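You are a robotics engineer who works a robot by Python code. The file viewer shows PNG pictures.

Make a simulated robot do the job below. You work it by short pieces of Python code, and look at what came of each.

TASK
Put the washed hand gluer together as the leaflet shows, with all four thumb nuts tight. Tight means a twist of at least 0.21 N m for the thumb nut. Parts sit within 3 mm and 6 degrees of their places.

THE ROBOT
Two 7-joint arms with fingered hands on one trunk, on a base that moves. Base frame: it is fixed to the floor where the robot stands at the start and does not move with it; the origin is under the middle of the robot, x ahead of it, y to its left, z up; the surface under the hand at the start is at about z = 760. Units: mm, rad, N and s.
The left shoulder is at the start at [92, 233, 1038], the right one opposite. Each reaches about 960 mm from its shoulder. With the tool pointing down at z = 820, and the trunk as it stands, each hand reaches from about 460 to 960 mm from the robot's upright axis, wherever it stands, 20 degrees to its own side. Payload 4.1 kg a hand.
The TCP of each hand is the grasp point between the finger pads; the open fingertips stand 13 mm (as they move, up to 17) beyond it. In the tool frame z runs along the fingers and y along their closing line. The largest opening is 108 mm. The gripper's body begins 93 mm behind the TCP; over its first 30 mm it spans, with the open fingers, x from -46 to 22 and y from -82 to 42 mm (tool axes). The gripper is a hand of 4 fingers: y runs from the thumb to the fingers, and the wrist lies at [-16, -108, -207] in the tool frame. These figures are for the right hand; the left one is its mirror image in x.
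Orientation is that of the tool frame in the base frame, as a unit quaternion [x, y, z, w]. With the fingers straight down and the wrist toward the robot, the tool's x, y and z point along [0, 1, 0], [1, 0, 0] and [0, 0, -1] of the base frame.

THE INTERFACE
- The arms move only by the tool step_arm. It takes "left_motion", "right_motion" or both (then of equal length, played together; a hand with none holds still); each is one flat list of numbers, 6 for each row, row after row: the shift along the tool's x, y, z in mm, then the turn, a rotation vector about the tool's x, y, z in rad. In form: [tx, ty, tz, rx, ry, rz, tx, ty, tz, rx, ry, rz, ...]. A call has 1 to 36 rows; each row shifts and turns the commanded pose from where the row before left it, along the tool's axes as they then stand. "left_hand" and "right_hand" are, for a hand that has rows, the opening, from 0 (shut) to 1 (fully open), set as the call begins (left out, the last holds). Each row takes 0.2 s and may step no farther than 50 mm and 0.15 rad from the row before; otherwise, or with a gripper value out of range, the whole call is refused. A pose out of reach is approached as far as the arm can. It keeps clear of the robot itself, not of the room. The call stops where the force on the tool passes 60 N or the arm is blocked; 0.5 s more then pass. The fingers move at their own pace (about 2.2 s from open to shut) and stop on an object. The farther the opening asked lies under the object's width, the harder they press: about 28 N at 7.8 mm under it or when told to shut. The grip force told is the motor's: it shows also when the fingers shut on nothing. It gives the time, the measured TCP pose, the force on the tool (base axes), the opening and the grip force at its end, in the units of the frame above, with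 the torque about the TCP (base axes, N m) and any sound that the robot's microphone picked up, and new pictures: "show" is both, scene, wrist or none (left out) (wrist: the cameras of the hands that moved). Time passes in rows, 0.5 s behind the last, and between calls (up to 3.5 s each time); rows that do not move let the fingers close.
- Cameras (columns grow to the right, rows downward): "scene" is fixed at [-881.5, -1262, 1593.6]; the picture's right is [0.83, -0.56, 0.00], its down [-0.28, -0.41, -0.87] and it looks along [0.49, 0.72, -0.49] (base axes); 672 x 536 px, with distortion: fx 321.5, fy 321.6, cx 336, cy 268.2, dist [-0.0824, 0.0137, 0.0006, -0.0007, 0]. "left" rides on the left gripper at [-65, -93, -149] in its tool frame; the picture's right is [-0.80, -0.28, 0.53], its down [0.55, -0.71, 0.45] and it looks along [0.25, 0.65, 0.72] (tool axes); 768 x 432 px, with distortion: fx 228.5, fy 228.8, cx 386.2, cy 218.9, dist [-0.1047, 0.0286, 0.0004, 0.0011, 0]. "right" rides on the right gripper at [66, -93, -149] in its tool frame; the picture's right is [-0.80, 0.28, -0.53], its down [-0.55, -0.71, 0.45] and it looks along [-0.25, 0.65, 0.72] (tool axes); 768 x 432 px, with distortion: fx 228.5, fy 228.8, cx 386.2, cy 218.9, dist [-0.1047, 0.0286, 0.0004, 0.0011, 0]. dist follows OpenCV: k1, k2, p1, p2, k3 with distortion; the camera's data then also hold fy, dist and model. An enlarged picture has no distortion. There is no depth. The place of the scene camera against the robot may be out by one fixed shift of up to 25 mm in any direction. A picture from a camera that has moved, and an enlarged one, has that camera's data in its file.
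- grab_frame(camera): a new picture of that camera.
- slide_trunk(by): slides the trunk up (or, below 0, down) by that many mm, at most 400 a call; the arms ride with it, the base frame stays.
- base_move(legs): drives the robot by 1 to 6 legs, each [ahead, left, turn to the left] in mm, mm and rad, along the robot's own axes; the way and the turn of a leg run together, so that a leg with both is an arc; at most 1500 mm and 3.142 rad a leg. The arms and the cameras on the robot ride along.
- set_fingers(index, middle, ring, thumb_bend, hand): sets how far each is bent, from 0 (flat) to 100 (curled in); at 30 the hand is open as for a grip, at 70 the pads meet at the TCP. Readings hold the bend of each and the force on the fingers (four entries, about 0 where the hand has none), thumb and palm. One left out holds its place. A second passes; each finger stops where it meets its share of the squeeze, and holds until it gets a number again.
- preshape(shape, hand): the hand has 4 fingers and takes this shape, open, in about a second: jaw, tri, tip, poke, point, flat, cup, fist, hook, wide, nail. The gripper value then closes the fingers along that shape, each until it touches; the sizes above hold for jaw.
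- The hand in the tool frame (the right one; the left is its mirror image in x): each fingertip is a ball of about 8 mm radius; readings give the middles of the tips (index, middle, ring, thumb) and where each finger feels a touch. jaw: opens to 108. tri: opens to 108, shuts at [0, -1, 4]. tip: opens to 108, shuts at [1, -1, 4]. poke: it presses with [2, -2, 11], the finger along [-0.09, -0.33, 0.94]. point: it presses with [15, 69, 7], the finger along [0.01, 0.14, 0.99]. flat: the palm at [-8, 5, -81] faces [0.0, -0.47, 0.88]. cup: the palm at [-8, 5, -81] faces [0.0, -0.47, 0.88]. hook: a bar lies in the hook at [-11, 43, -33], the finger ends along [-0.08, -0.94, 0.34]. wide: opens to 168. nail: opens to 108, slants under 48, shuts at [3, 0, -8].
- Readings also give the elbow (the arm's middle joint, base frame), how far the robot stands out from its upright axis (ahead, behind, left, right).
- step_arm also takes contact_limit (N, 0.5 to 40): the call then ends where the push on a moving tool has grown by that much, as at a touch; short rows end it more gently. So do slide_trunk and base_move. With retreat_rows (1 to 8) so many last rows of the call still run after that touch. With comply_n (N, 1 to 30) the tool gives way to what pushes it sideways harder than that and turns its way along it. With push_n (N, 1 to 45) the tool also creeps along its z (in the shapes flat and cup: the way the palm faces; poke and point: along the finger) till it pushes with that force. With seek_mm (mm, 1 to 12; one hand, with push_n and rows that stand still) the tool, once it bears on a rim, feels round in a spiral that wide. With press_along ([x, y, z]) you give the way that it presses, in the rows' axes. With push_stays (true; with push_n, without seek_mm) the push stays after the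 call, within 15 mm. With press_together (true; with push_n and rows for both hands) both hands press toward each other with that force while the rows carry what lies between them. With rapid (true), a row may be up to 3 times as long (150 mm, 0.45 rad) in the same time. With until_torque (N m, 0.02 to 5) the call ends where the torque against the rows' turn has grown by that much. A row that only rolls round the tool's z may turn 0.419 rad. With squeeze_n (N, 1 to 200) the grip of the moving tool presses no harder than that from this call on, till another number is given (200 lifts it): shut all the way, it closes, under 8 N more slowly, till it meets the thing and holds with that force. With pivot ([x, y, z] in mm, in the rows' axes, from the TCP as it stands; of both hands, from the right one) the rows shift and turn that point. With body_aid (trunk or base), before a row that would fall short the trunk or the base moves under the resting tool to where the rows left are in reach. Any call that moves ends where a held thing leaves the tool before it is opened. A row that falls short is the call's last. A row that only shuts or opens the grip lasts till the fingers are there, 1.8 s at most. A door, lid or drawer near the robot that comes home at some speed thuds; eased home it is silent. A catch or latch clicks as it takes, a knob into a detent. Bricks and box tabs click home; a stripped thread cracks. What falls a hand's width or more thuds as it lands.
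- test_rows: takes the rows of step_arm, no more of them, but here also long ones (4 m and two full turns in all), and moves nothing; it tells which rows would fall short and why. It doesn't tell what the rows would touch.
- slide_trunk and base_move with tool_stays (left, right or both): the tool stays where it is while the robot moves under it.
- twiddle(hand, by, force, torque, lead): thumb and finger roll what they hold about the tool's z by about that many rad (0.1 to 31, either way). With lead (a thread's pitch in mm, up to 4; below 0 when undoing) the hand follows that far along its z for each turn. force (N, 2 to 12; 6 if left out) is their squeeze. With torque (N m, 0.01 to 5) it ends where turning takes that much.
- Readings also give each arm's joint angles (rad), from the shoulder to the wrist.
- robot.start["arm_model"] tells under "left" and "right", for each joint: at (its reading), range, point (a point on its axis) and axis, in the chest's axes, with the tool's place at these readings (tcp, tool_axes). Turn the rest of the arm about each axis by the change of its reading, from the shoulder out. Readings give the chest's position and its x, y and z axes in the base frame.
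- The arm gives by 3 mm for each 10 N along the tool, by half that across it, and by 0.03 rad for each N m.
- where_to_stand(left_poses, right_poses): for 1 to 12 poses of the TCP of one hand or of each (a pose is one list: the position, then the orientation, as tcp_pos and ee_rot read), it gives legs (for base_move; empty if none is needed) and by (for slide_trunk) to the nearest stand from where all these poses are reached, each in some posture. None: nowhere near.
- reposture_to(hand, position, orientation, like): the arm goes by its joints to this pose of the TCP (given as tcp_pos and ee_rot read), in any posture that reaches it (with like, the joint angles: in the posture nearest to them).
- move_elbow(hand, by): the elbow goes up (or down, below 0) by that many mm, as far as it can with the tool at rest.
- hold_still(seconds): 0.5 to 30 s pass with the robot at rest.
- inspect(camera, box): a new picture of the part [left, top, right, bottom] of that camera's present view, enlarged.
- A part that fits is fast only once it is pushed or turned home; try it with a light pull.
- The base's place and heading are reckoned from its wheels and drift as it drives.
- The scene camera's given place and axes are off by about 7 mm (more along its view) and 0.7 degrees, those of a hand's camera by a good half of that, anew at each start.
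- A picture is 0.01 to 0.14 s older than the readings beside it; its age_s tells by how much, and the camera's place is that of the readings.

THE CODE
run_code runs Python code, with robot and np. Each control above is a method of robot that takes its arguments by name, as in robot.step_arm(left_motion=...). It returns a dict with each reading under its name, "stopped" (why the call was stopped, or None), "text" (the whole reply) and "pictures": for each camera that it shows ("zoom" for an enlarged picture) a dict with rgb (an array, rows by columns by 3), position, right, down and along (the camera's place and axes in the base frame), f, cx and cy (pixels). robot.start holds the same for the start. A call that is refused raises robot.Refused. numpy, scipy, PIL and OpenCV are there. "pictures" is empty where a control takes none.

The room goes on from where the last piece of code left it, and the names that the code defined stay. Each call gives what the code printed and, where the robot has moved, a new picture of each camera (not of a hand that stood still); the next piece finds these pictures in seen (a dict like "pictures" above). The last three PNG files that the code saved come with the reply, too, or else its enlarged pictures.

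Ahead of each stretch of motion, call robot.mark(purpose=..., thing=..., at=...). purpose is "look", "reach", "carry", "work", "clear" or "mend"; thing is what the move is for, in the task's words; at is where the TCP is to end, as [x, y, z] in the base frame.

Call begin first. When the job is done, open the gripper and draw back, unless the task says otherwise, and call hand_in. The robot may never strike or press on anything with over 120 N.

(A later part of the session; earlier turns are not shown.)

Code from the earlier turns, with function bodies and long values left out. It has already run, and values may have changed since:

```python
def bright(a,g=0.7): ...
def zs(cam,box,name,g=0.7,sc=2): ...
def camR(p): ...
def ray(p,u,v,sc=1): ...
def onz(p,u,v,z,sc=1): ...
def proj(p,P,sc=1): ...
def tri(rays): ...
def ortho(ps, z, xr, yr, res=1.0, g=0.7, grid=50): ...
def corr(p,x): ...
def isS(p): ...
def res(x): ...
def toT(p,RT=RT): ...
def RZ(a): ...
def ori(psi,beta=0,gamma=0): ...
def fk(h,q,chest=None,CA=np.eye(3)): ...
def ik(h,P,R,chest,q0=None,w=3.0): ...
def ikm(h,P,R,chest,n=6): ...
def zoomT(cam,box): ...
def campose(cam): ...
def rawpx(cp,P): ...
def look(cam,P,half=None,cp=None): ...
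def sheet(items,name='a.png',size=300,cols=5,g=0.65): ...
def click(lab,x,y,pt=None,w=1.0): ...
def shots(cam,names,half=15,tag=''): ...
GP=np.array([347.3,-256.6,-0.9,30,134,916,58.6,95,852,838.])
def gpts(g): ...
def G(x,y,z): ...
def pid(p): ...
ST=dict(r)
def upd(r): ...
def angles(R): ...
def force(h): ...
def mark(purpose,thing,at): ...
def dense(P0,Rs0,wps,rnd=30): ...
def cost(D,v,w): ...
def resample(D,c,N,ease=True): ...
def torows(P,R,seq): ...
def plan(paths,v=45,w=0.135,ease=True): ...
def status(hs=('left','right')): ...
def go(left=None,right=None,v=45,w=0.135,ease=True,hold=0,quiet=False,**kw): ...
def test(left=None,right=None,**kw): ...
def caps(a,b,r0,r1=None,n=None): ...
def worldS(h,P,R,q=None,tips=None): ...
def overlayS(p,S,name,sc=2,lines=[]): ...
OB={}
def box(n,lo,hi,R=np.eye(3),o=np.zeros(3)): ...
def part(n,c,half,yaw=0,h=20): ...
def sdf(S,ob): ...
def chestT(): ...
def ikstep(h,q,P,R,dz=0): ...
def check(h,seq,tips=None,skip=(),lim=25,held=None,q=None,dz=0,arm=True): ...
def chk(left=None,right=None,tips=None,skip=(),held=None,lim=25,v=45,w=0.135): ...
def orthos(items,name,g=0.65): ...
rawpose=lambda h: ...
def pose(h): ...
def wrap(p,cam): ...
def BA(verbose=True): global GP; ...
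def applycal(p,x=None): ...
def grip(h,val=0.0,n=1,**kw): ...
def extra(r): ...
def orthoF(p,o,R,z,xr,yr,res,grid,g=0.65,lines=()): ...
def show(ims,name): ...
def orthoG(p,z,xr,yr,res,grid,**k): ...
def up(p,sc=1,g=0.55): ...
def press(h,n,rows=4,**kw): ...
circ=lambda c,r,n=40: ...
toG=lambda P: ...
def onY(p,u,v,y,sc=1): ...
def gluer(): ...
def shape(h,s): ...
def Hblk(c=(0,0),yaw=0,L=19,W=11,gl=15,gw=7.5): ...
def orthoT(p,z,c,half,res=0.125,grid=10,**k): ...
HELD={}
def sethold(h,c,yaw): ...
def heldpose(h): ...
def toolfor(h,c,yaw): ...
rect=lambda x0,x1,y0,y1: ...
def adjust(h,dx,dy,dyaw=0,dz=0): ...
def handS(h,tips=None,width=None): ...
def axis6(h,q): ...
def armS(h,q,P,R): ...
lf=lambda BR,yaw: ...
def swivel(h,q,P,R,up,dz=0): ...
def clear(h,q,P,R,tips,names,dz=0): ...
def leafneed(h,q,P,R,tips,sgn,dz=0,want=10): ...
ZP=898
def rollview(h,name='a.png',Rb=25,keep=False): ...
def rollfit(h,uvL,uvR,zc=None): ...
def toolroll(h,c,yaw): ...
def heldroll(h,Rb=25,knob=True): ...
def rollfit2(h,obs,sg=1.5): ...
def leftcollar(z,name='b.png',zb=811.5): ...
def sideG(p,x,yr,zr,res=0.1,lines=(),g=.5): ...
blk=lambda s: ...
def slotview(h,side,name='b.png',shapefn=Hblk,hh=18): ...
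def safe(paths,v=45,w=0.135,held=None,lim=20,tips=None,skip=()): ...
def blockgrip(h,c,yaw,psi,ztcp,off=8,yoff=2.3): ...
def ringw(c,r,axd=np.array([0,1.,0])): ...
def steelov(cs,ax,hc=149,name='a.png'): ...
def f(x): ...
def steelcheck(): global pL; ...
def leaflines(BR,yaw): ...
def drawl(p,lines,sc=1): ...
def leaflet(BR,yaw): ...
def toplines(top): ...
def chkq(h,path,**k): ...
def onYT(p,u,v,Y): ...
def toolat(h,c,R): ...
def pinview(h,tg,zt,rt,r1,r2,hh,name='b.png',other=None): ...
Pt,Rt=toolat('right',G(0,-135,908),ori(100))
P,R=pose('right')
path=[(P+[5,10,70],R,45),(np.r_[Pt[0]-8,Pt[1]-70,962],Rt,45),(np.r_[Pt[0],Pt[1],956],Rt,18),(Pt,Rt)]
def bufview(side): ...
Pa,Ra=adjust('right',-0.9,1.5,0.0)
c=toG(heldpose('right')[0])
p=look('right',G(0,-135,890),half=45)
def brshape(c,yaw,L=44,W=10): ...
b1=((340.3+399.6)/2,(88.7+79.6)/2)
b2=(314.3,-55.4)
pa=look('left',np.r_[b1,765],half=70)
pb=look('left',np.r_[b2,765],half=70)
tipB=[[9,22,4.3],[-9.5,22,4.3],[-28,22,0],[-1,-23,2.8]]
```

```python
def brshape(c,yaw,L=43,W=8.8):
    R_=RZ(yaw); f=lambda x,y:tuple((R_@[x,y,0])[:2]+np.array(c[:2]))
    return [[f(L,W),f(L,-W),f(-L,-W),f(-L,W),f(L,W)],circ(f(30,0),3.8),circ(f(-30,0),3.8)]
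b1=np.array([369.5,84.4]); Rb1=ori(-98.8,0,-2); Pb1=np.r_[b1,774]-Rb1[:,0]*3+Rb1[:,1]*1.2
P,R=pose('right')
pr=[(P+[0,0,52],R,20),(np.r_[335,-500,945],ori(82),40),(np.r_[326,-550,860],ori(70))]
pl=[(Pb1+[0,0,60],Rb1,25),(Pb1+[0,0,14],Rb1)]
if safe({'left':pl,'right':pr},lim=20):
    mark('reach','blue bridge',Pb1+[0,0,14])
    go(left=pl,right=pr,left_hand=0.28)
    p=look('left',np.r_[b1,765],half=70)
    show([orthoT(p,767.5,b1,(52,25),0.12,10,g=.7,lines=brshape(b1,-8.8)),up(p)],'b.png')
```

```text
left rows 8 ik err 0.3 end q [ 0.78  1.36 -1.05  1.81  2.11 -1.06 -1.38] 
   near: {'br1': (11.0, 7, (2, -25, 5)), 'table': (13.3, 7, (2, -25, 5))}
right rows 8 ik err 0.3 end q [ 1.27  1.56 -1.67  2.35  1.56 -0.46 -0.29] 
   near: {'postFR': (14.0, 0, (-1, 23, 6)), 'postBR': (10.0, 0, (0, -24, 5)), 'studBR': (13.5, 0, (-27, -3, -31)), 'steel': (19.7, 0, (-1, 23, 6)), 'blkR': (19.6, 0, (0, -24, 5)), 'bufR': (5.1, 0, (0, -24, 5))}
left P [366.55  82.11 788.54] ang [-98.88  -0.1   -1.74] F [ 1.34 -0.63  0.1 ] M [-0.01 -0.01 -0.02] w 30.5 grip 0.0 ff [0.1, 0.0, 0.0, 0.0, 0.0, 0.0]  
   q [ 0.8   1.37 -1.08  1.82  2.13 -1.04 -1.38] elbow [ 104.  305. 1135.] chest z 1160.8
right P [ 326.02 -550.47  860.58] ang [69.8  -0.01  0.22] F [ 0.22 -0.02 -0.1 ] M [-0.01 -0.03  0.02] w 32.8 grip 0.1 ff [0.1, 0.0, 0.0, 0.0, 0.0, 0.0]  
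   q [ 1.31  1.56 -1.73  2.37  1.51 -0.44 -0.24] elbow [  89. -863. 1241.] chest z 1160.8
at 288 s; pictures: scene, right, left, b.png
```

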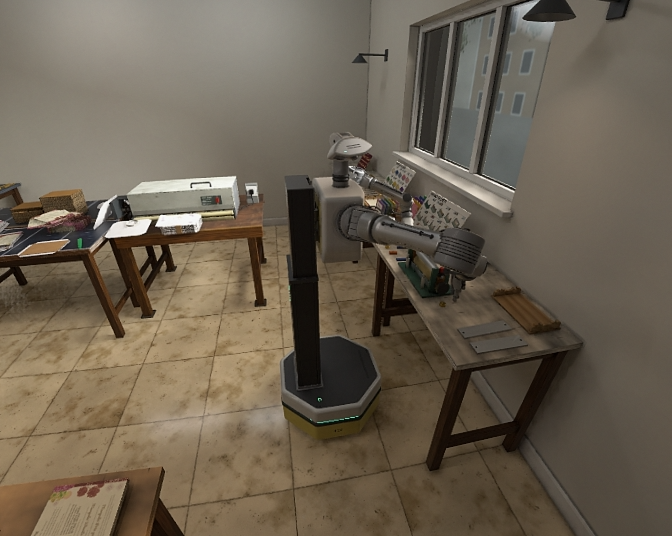

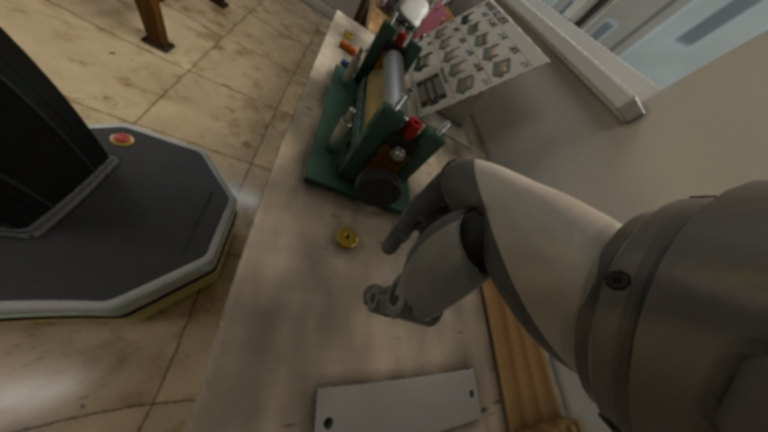

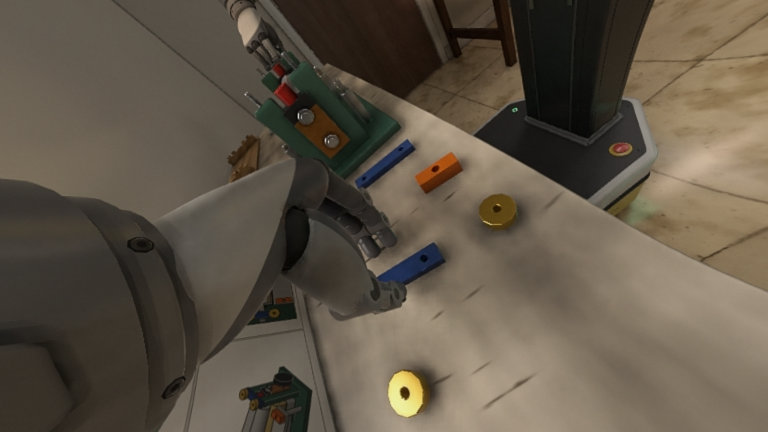

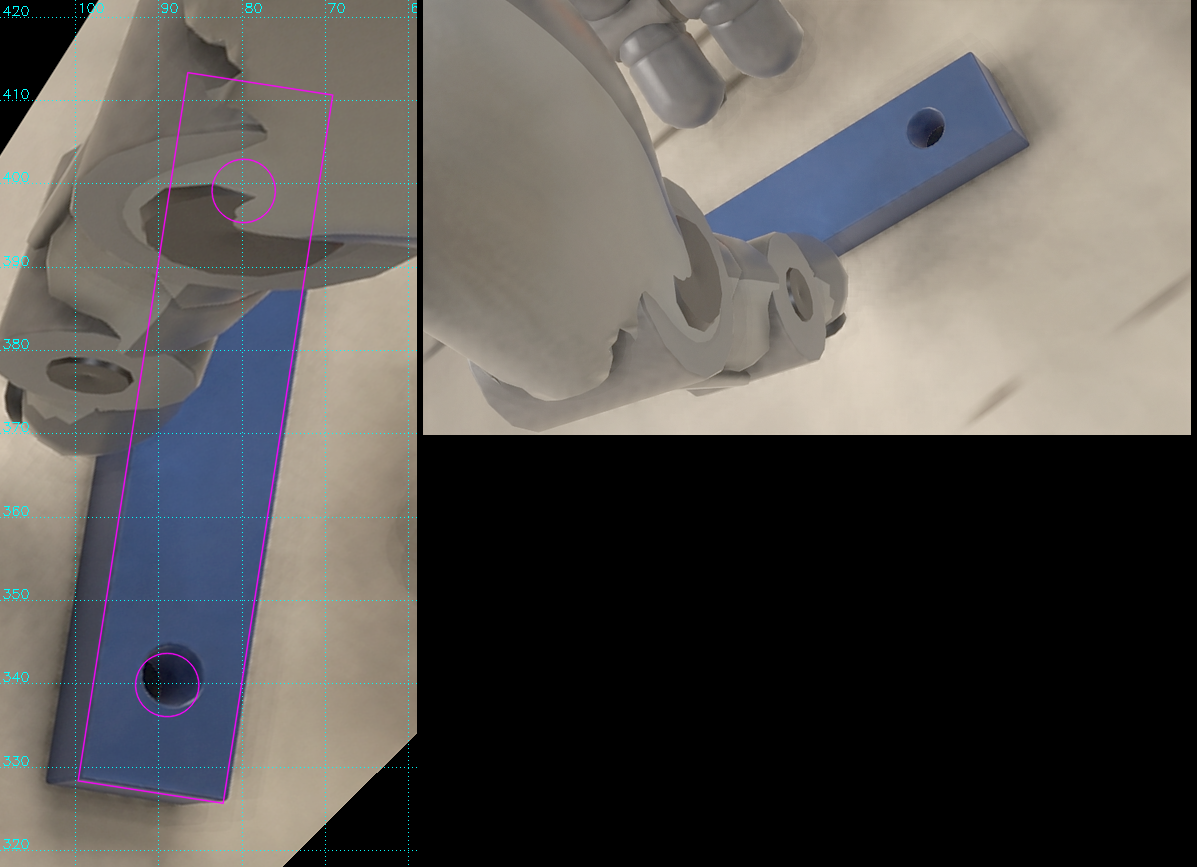

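```python
P,R=pose('left')
mark('reach','blue bridge',Pb1)
r=go(left=[(np.r_[P[0]+0.3,P[1]+0.8,778],R,2),(np.r_[P[0]+0.3,P[1]+0.8,769],R)],v=3,ease=False,contact_limit=2.5)
print(ST['left_fingertips'])
r=grip('left',0.0,n=1,squeeze_n=12)
p=look('left',np.r_[b1,765],half=60)
show([orthoT(p,767.5,b1,(52,25),0.12,10,g=.7,lines=brshape(b1,-8.8)),up(p)],'b.png')
```

```text
STOPPED stopped in row 7 (left hand): the force on the tool changed by as much as was asked; the commanded pose now lies on the row's line, as far along as the tool got
  >> stopped in row 7 (left hand): the force on the tool changed by as much as was asked; the commanded pose now lies on the row's line, as far along as the tool got
left P [366.16  83.92 774.49] ang [-98.91  -0.14  -1.65] F [-0.19  0.46  0.6 ] M [ 0.03  0.02 -0.01] w 30.6 grip 0.1 ff [0.1, 0.1, 0.1, 0.0, 0.6, 0.0] [None, None, None, [-1.8, -27.2, 13.2]] 
   q [ 0.78  1.35 -1.08  1.8   2.11 -1.03 -1.4 ] elbow [ 107.  303. 1128.] chest z 1160.8
[[-9.3, 22.9, 3.6], [9.9, 23.2, 3.7], [28.4, 23.9, -0.7], [1.1, -23.9, 3.3]]
left P [367.88  84.33 774.69] ang [-98.84   0.02  -1.73] F [ 0.3 -0.2  1.9] M [ 0.03 -0.01 -0.01] w 12.7 grip 4.5 ff [2.9, 2.6, 1.4, 0.1, 6.3, 0.0] [[-9.7, 7.5, 5.9], [9.8, 7.6, 6.5], [27.7, 6.6, 6.4], [-0.4, -10.2, 6.1]] 
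   q [ 0.78  1.35 -1.08  1.79  2.11 -1.04 -1.4 ] elbow [ 105.  306. 1126.] chest z 1160.9
   tips [[-9.1, 12.9, 4.1], [10.0, 13.5, 4.5], [28.7, 9.7, -0.5], [0.1, -14.8, 2.5]]
at 292 s; pictures: scene, left, b.png
```

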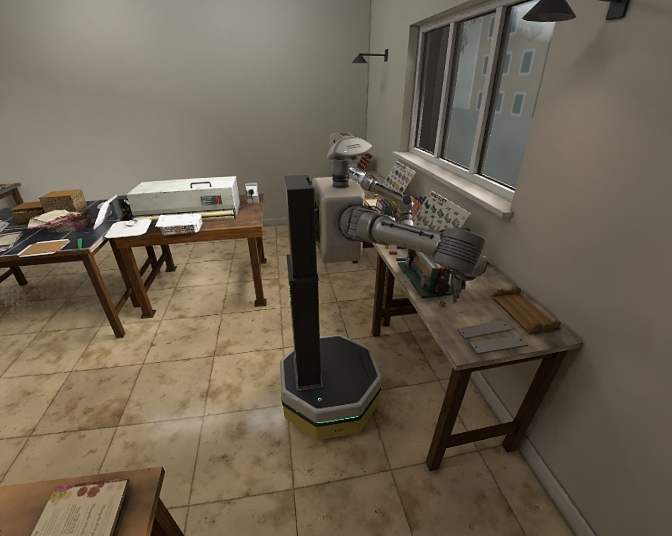

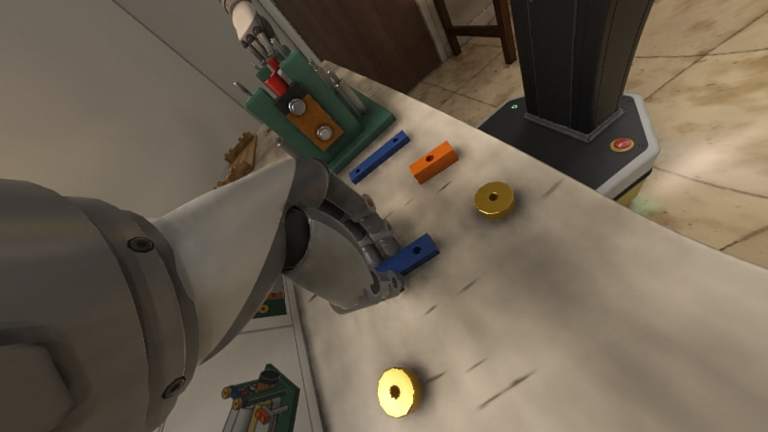

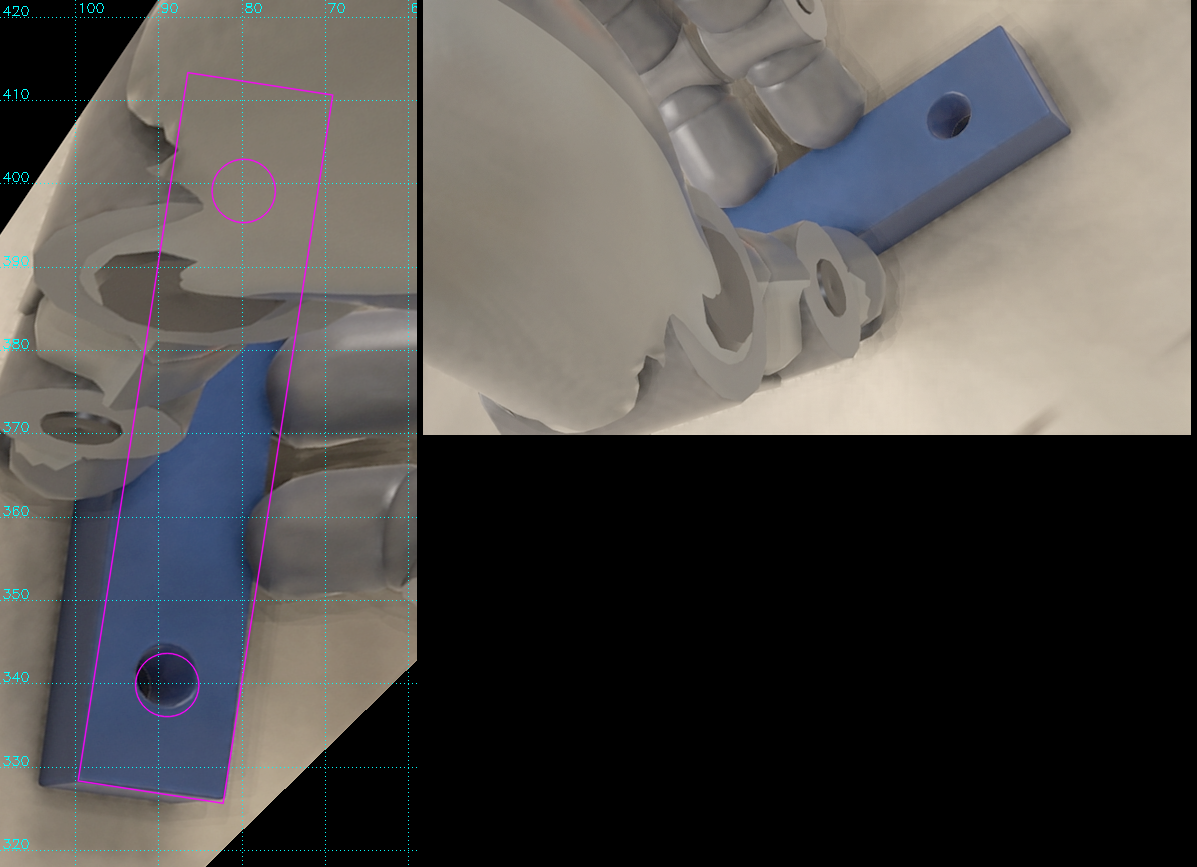

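```python
sethold('left',(370.0,84.5,767.8),-8.6)
P,R=pose('left')
mark('carry','blue bridge',P+[0,0,12])
r=go(left=[(P+[0,0,12],R)],v=4)
c,Rb=heldpose('left')
p=look('left',c,half=60)
show([orthoT(p,c[2],c,(52,25),0.12,10,g=.7,lines=brshape(c,-8.6)),up(p)],'b.png')
```

```text
held at [ 2.07 -0.7   6.87]
STOPPED stopped in row 5 (left hand): the held thing left the tool; the commanded pose is now the measured one
  >> stopped in row 5 (left hand): the held thing left the tool; the commanded pose is now the measured one
left P [367.02  83.27 783.78] ang [-98.86  -0.02  -1.8 ] F [ 0.13 -0.05  0.6 ] M [-0.03  0.01 -0.01] w 6.2 grip 11.5 ff [0.0, 0.0, 0.0, 0.0, 0.0, 0.0]  
   q [ 0.79  1.36 -1.07  1.8   2.12 -1.04 -1.39] elbow [ 104.  306. 1129.] chest z 1160.8
at 293 s; pictures: scene, left, b.png
```

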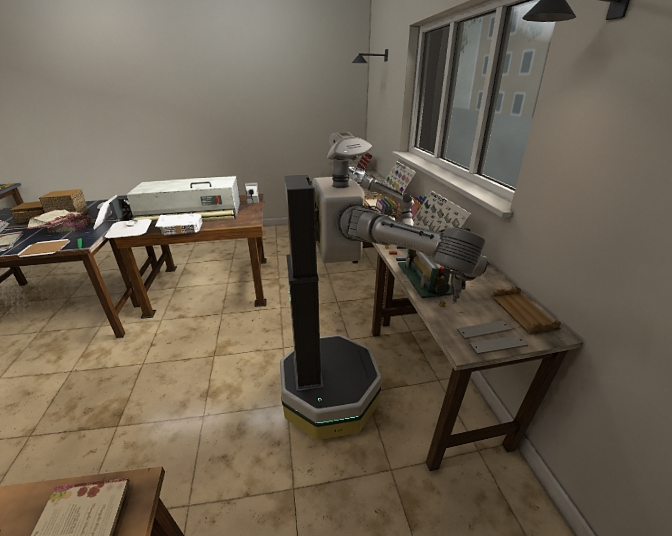

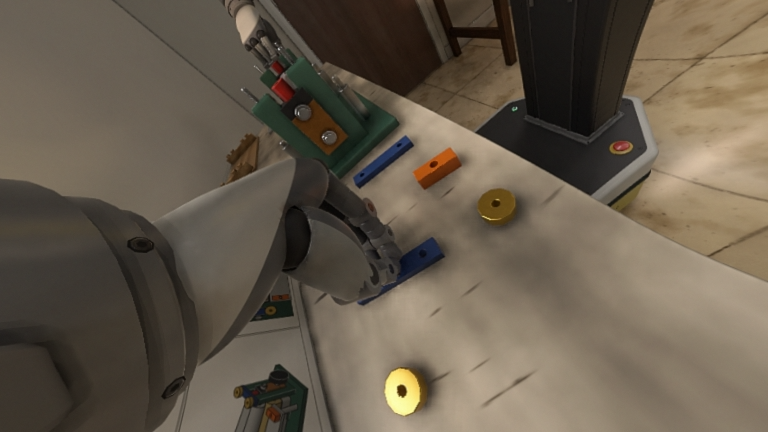

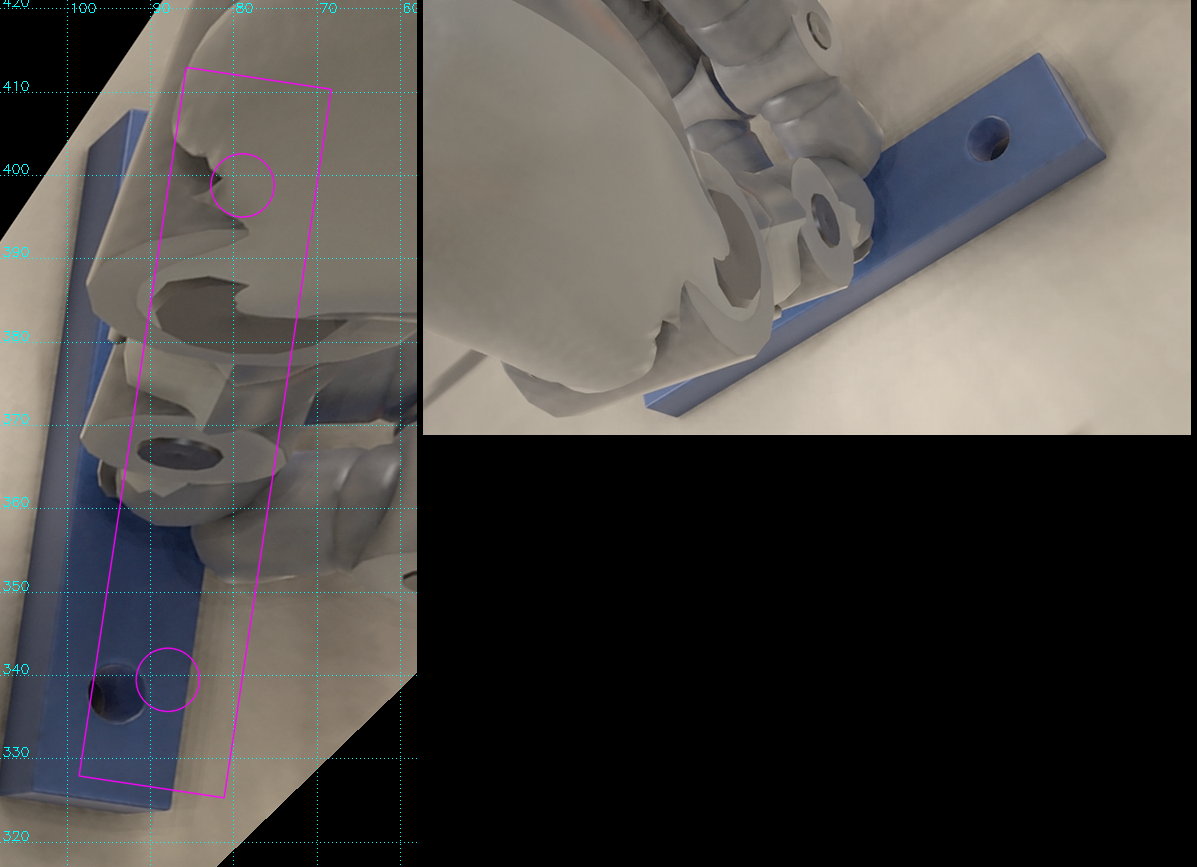

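```python
HELD.pop('left',None)
P,R=pose('left')
mark('mend','blue bridge',P+[0,0,14])
go(left=[(P+[0,0,14],ori(-98.6))],v=12,quiet=True)
shape('left','nail'); print(ST['left_fingertips'])
r=grip('left',0.26); print(r['text'])
p=look('left',np.r_[b1,772],half=60)
show([orthoT(p,767.8,b1,(52,25),0.12,10,g=.7,lines=brshape((370,84.5),-8.6)),up(p)],'b.png')
```

```text
[[-0.9, 58.3, 4.0], [9.5, -6.1, -48.0], [26.8, -8.5, -58.0], [7.0, -58.3, 2.7]]
left P [366.16  84.57 796.97] ang [-98.9   -0.13  -0.06] F [-0.09 -0.04 -0.7 ] M [ 0.02 -0.05 -0.04] w 27.9 grip 0.0 ff [0.0, 0.0, 0.0, 0.0, 0.1, 0.0]  
   q [ 0.81  1.38 -1.07  1.85  2.09 -1.05 -1.34] elbow [ 100.  309. 1140.] chest z 1160.8
   tips [[-0.8, 20.8, -7.8], [9.2, -3.7, -50.9], [27.2, -6.5, -59.9], [0.7, -22.1, -9.3]]
t: 297.6
left_tcp_pos: [371.2, -62.3, 796.4]
left_ee_rot: [0.963, -0.27, -0.001, 0.001]
left_wrist_force: [-0.1, 0.0, -0.7]
left_mean force: [0.11, 0.16, -0.02]
left_moment: [0.0, -0.05, -0.04]
left_width: 27.9
left_finger_force: 0.0
left_shape: nail
left_bend: [69.0, 93.0, 95.0, 30.0]
left_finger forces: [0.0, 0.0, 0.0, 0.0, 0.1, 0.0]
left_fingertips: [[-0.8, 20.8, -7.8], [9.2, -3.7, -50.9], [27.2, -6.5, -59.9], [0.7, -22.1, -9.3]]
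left_joint angles: [0.81, 1.382, -1.07, 1.847, 2.093, -1.049, -1.337]
left_elbow: [210.7, 247.2, 1139.7]
right_tcp_pos: [91.0, -632.7, 861.5]
right_ee_rot: [0.365, 0.931, -0.002, 0.0]
right_wrist_force: [-1.1, 0.0, -0.5]
right_mean force: [0.08, 0.32, -0.19]
right_moment: [0.01, -0.01, -0.02]
right_width: 32.8
right_finger_force: 0.1
right_shape: tip
right_bend: [58.0, 93.0, 95.0, 57.0]
right_finger forces: [0.0, 0.1, 0.0, 0.0, 0.1, 0.0]
right_fingertips: [[-0.7, 23.2, 4.3], [-8.6, -3.7, -51.5], [-27.1, -7.7, -59.9], [-0.4, -23.7, 3.8]]
right_joint angles: [1.312, 1.559, -1.728, 2.365, 1.515, -0.443, -0.237]
right_elbow: [-248.5, -831.2, 1240.9]
left joints allow a turn about the tool's z of: [2.443, -0.698]
trunk travel left (down, up): [-668.0, 272.0]
robot x, y, heading: [-240.6, -201.9, -0.395]
stands out: [590.0, 289.0, 660.0, 667.0]
chest position: [-234.1, -203.8, 1160.8]
chest axes: [[0.9225, -0.386, -0.0033], [0.386, 0.9225, -0.0002], [0.0031, -0.0011, 1.0]]
at 298 s; pictures: scene, left, b.png
```

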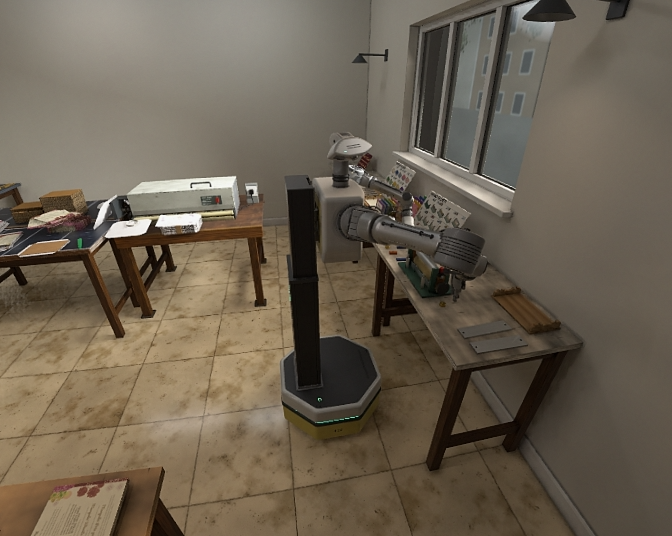

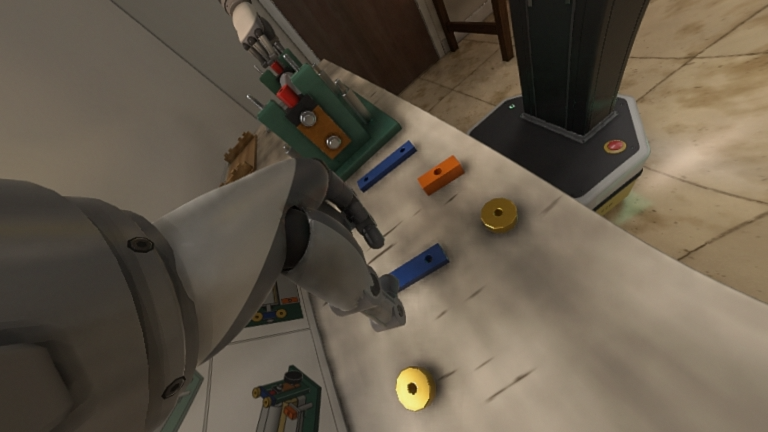

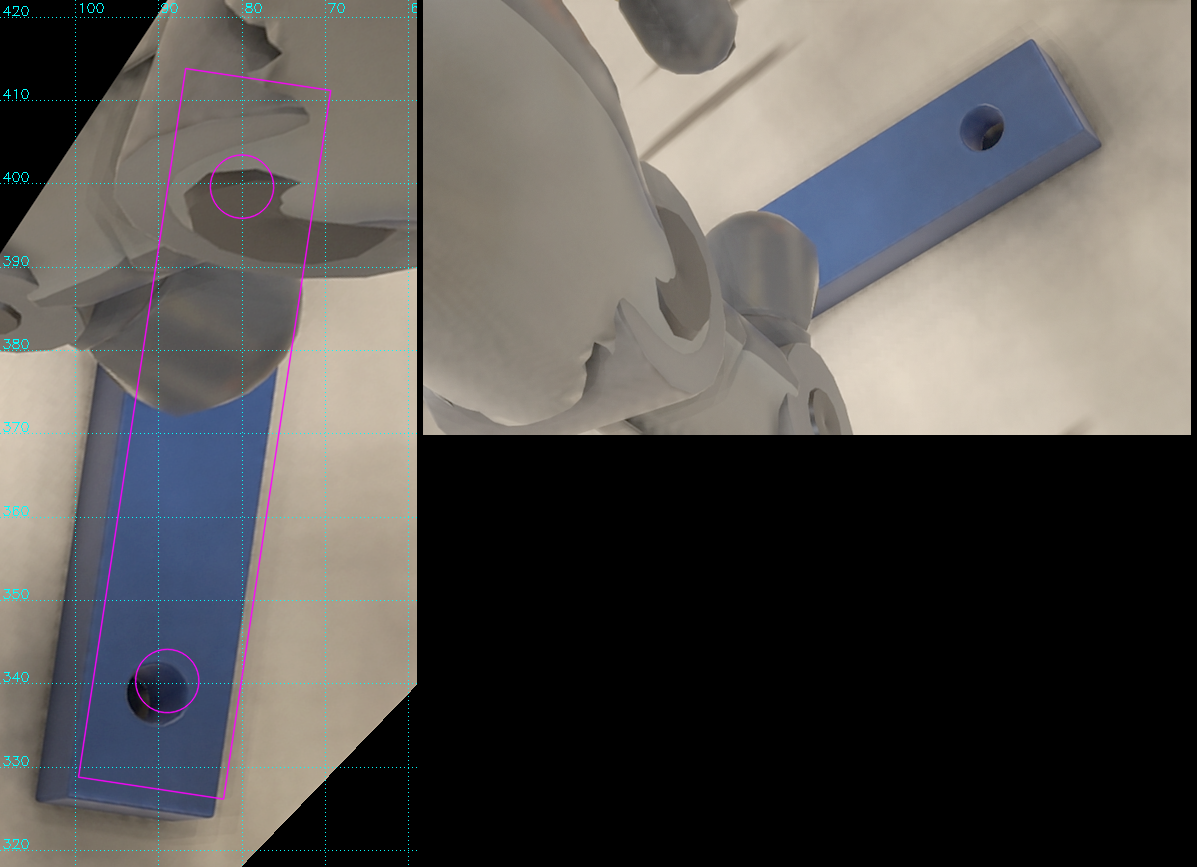

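```python
Rb1=ori(-98.6); Pb1=np.array([370.2,84.3,768])
mark('reach','blue bridge',Pb1-[0,0,5])
go(left=[(Pb1+[0,0,12],Rb1,4),(Pb1,Rb1)],v=10,quiet=True)
r=press('left',3,rows=4)
print(ST['left_fingertips'])
r=press('left',3,rows=6,left_hand=0.0,squeeze_n=7)
print(ST['left_fingertips'])
p=look('left',np.r_[b1,765],half=60)
show([orthoT(p,767.8,b1,(52,25),0.12,10,g=.7,lines=brshape((369.3,85),-8.6)),up(p)],'b.png')
```

```text
left P [371.62  83.95 763.91] ang [-98.36   0.23  -0.16] F [ 0.1 -0.5 -1.2] M [0.01 0.   0.03] w 28.5 grip 0.0 ff [0.0, 0.0, 0.1, 0.1, 0.0, 0.0]  
   q [ 0.77  1.33 -1.08  1.8   2.06 -1.02 -1.36] elbow [ 108.  304. 1118.] chest z 1160.8
[[-0.9, 22.6, -8.8], [9.2, -3.7, -50.9], [27.2, -6.5, -59.9], [0.7, -22.1, -9.3]]
left P [371.61  83.66 764.37] ang [-98.35   0.25  -0.16] F [ 1.57 -0.65  5.4 ] M [-0.01 -0.01  0.05] w 12.4 grip 5.4 ff [5.4, 0.0, 0.0, 0.0, 5.7, 0.1] [[-1.7, 8.6, -4.1], None, None, [0.5, -10.3, -3.0]] 
   q [ 0.77  1.33 -1.08  1.8   2.06 -1.02 -1.36] elbow [ 108.  304. 1118.] chest z 1160.9
[[-3.3, 13.0, -7.7], [8.9, -3.2, -59.3], [26.4, -6.7, -67.4], [-1.4, -14.6, -8.8]]
at 303 s; pictures: scene, left, b.png
```

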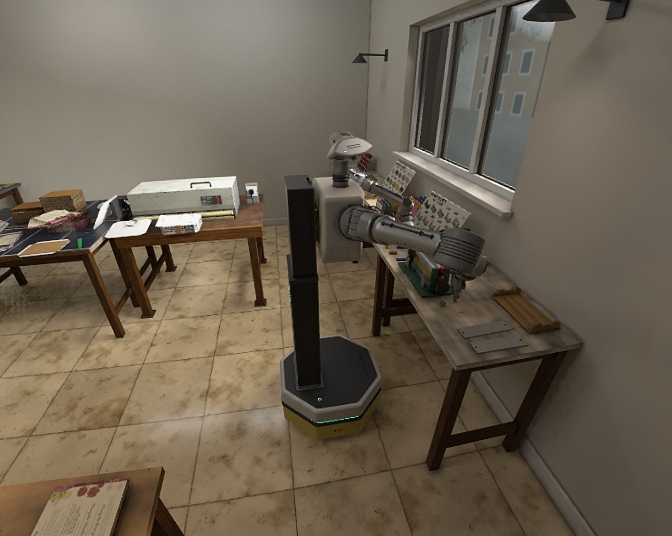

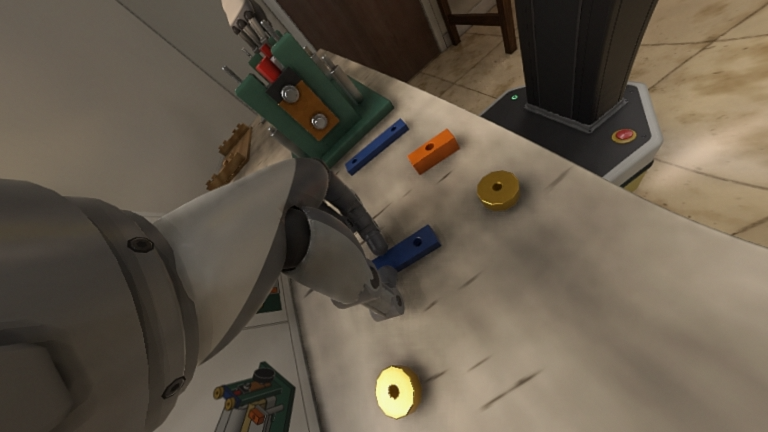

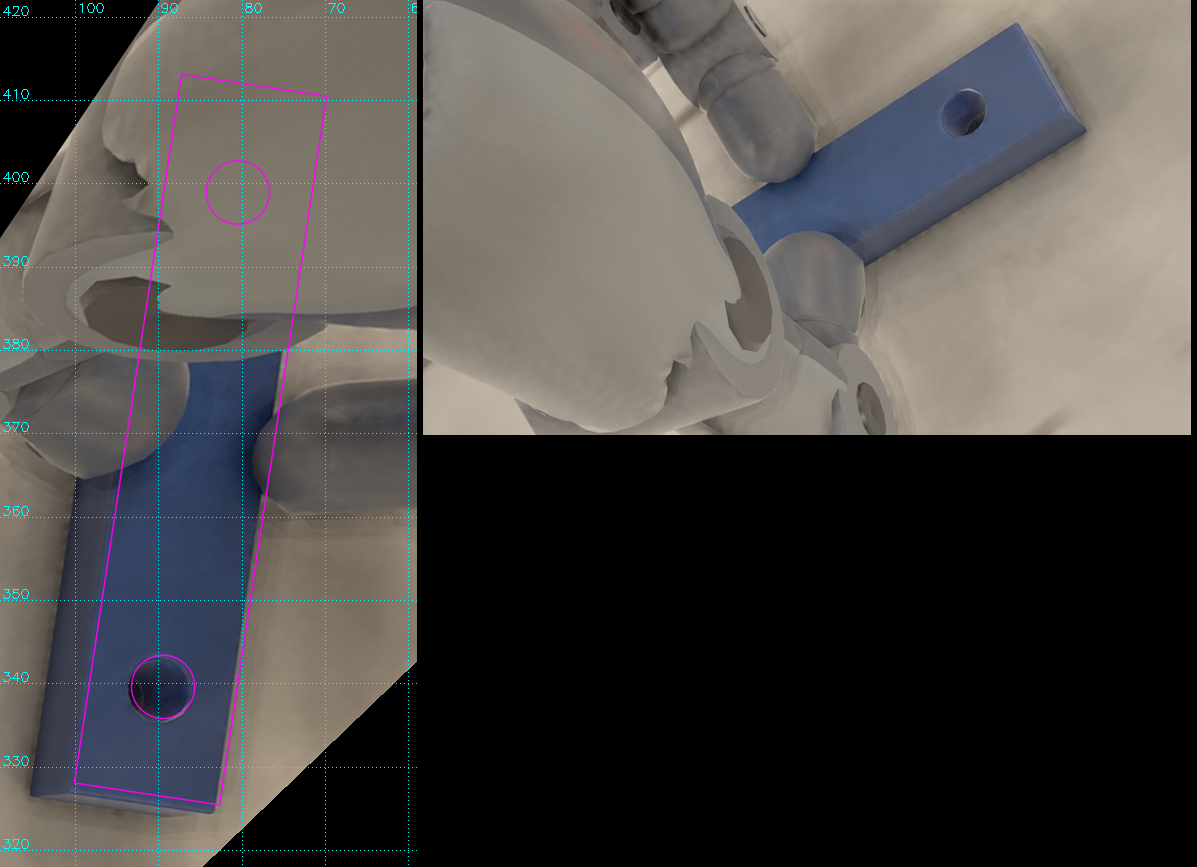

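```python
mark('mend','blue bridge',pose('left')[0]-[0,0,3])
r=grip('left',0.27)
r=press('left',3,rows=8)
print(ST['left_fingertips'],ST.get('left_mean force'))
```

```text
left P [371.53  84.17 764.81] ang [-98.37   0.23  -0.16] F [-0.15 -0.17 -0.6 ] M [0.01 0.01 0.02] w 28.3 grip 0.1 ff [0.1, 0.0, 0.0, 0.0, 0.0, 0.1]  
   q [ 0.77  1.33 -1.08  1.8   2.06 -1.02 -1.36] elbow [ 108.  304. 1118.] chest z 1160.8
   tips [[-1.2, 22.7, -7.2], [8.5, -3.5, -51.5], [26.4, -7.9, -60.3], [-0.2, -23.0, -8.1]]
left P [371.44  82.87 761.05] ang [-98.4    0.25  -0.25] F [-0.02 -1.52  3.4 ] M [-0.05  0.02  0.01] w 30.0 grip 0.1 ff [3.7, 0.1, 0.1, 0.0, 0.0, 0.1] [[-5.0, 18.8, 0.7], None, None, None] 
   q [ 0.77  1.32 -1.08  1.79  2.05 -1.02 -1.37] elbow [ 109.  302. 1116.] chest z 1160.9
[[-1.5, 21.4, -8.4], [8.5, -3.5, -51.5], [26.4, -7.9, -60.3], [0.6, -23.1, -8.9]] [0.05, -0.27, 1.72]
at 307 s; pictures: scene, left
```

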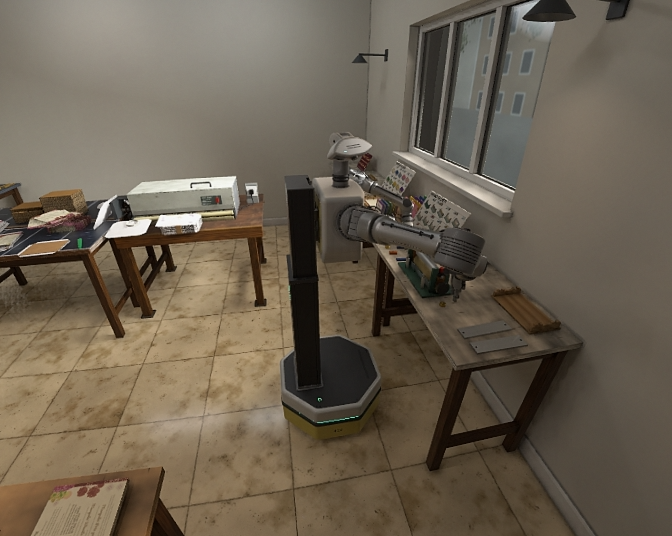

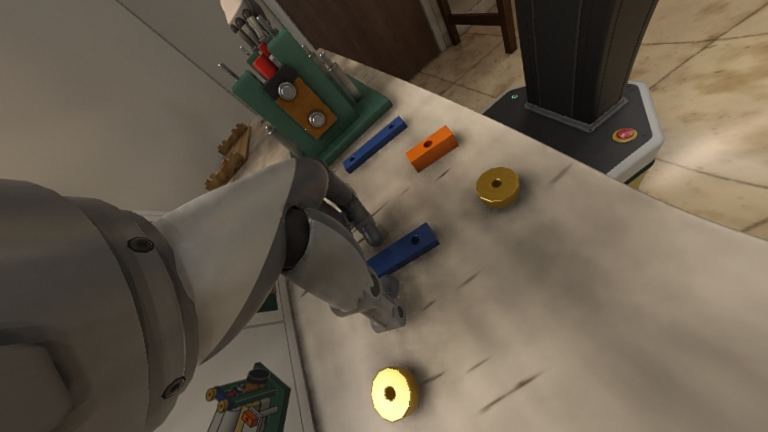

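```python
r=press('left',3,rows=6,left_hand=0.0,squeeze_n=7)
print(ST['left_fingertips'])
P,R=pose('left')
p=look('left',np.r_[b1,765],half=60)
im1=orthoT(p,767.8,b1,(52,25),0.12,10,g=.7,lines=brshape((369.3,85),-8.6))
sethold('left',(369.2,85,767.8),-8.6)
mark('carry','blue bridge',P+[0,0,16])
r=go(left=[(P+[0,0,16],R)],v=6)
c,Rb=heldpose('left')
p=look('left',c,half=60)
show([im1,orthoT(p,c[2],c,(52,25),0.12,10,g=.7,lines=brshape(c,-8.6)),up(p)],'b.png')
```

```text
left P [371.35  83.11 761.31] ang [-98.4    0.24  -0.22] F [-1.03 -0.64  3.4 ] M [-0.07  0.    0.04] w 13.4 grip 6.3 ff [9.4, 0.0, 0.0, 0.0, 6.5, 0.1] [[-2.9, 9.9, -5.8], None, None, [-1.0, -9.9, -7.6]] 
   q [ 0.77  1.32 -1.08  1.79  2.05 -1.02 -1.37] elbow [ 109.  302. 1113.] chest z 1160.9
[[-1.4, 13.8, -7.7], [9.0, -4.2, -58.7], [26.8, -7.6, -68.0], [-1.5, -14.2, -9.0]]
held at [-2.38 -1.54 -6.5 ]
left P [372.73  83.7  775.55] ang [-98.38   0.28  -0.17] F [-0.04  0.09 -0.8 ] M [0.   0.   0.01] w 12.3 grip 6.9 ff [6.0, 0.0, 0.1, 0.0, 5.8, 0.1] [[-1.9, 8.7, -7.3], None, None, [-1.7, -9.3, -7.5]] 
   q [ 0.78  1.34 -1.06  1.81  2.06 -1.03 -1.35] elbow [ 107.  303. 1124.] chest z 1160.8
at 310 s; pictures: scene, left, b.png
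```

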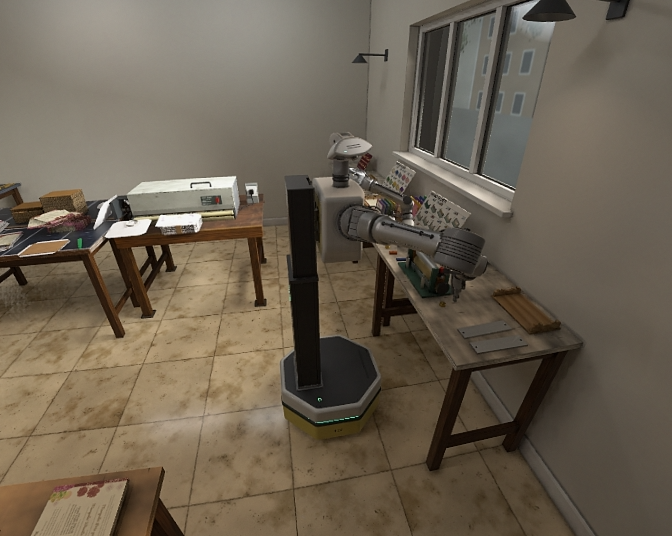

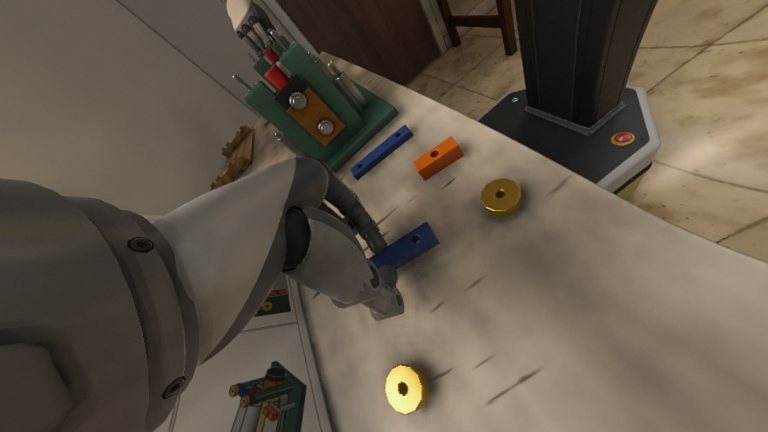

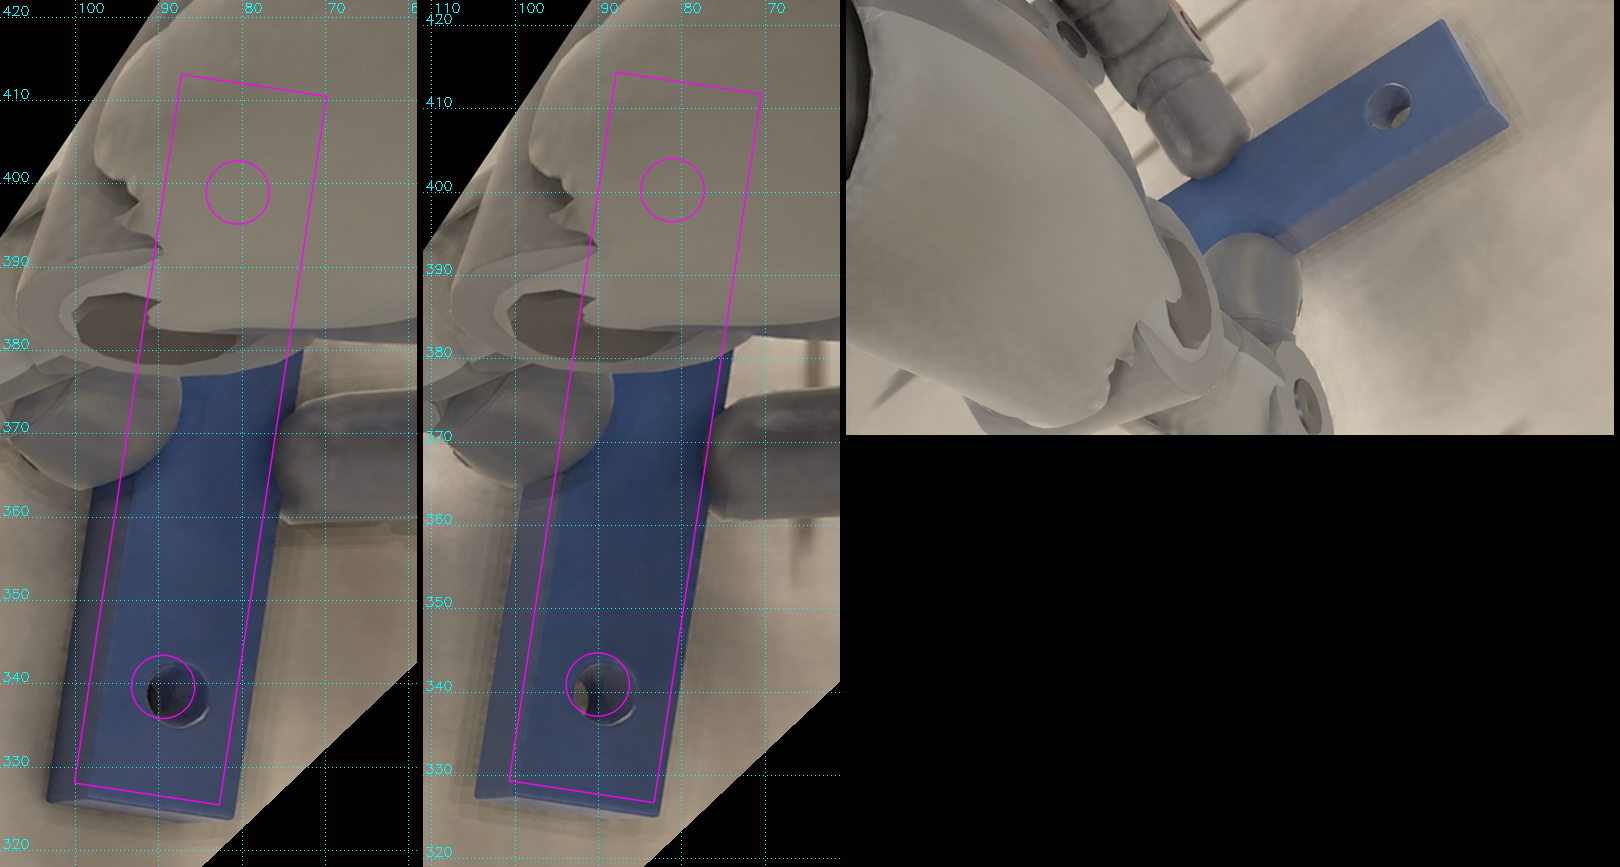

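```python
c,Rb=heldpose('left'); sethold('left',c+[-1.2,-0.8,0],-8.6); OB.pop('br1',None)
Pt,Rt=toolfor('left',G(0,135,932),GP[2]); print(Pt,angles(Rt))
P,R=pose('left')
path=[(P+[-3,-15,90],R,50),(np.r_[Pt[0],Pt[1]+70,945],Rt,45),(np.r_[Pt[0],Pt[1],944],Rt,14),(Pt,Rt)]
def brview(side,other='right'):
    y=135*side; c,Rb=heldpose('left'); cg=toG(c); yw=np.degrees(np.arctan2(Rb[1,0],Rb[0,0]))-GP[2]; print('held in G',cg,'yaw',round(yw,2),'tilt',np.degrees(Rb[:2,2]))
    p=look('left',G(-15,y,(cg[2]+905)/2),half=58); yr=(y-17,y+17); sh=brshape(cg,yw)
    po=look(other,G(0,y,(cg[2]+905)/2),half=62)
    f=lambda x,y_,z:c+Rb@[x,y_,z]
    ln=[[f(43,8.8,z),f(43,-8.8,z),f(-43,-8.8,z),f(-43,8.8,z),f(43,8.8,z)] for z in(0,-7.8)]+[[G(x_,y_,918.4) for x_,y_ in circ((s*30,y),2.4)] for s in(1,-1)]
    show([orthoG(p,cg[2],(-48,14),yr,0.1,5,g=.7,lines=sh),orthoG(p,918.4,(-48,14),yr,0.1,5,g=.7,lines=[circ((-30,y),2.4)]),orthoG(p,ZP,(-48,14),yr,0.1,5,g=.7,lines=[circ((-30,y),3),rect(-41,-17,y-4.7,y+4.7)]),drawl(po,ln,1.4)],'b.png'); return p,po
if safe({'left':path},v=32,lim=25):
    mark('carry','blue bridge',Pt)
    go(left=path,v=32)
    p,po=brview(1)
```

```text
held at [-3.45 -0.57 -6.51]
[ 349.03 -123.11  925.51] [-90.04   0.28  -0.17]
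left rows 12 ik err 0.2 end q [ 1.07  1.24 -1.06  2.29  1.73 -0.93 -0.39] 
   near: {'table': (22.9, 0, (-2, 16, -5)), 'studBL': (22.3, 11, (-1, -14, -7))}
left P [ 348.95 -124.45  924.37] ang [-90.18   0.09   0.35] F [ 0.11 -0.28 -0.9 ] M [0.03 0.03 0.  ] w 12.3 grip 7.1 ff [6.2, 0.1, 0.0, 0.1, 5.9, 0.0] [[-2.0, 8.9, -6.6], None, None, [-0.5, -9.4, -6.8]] 
   q [ 1.1   1.26 -1.09  2.3   1.74 -0.92 -0.38] elbow [ 170.  268. 1165.] chest z 1158.4
held in G [ -0.06 133.61 930.87] yaw -0.13 tilt [ 0.19 -0.52]
at 313 s; pictures: scene, left
```

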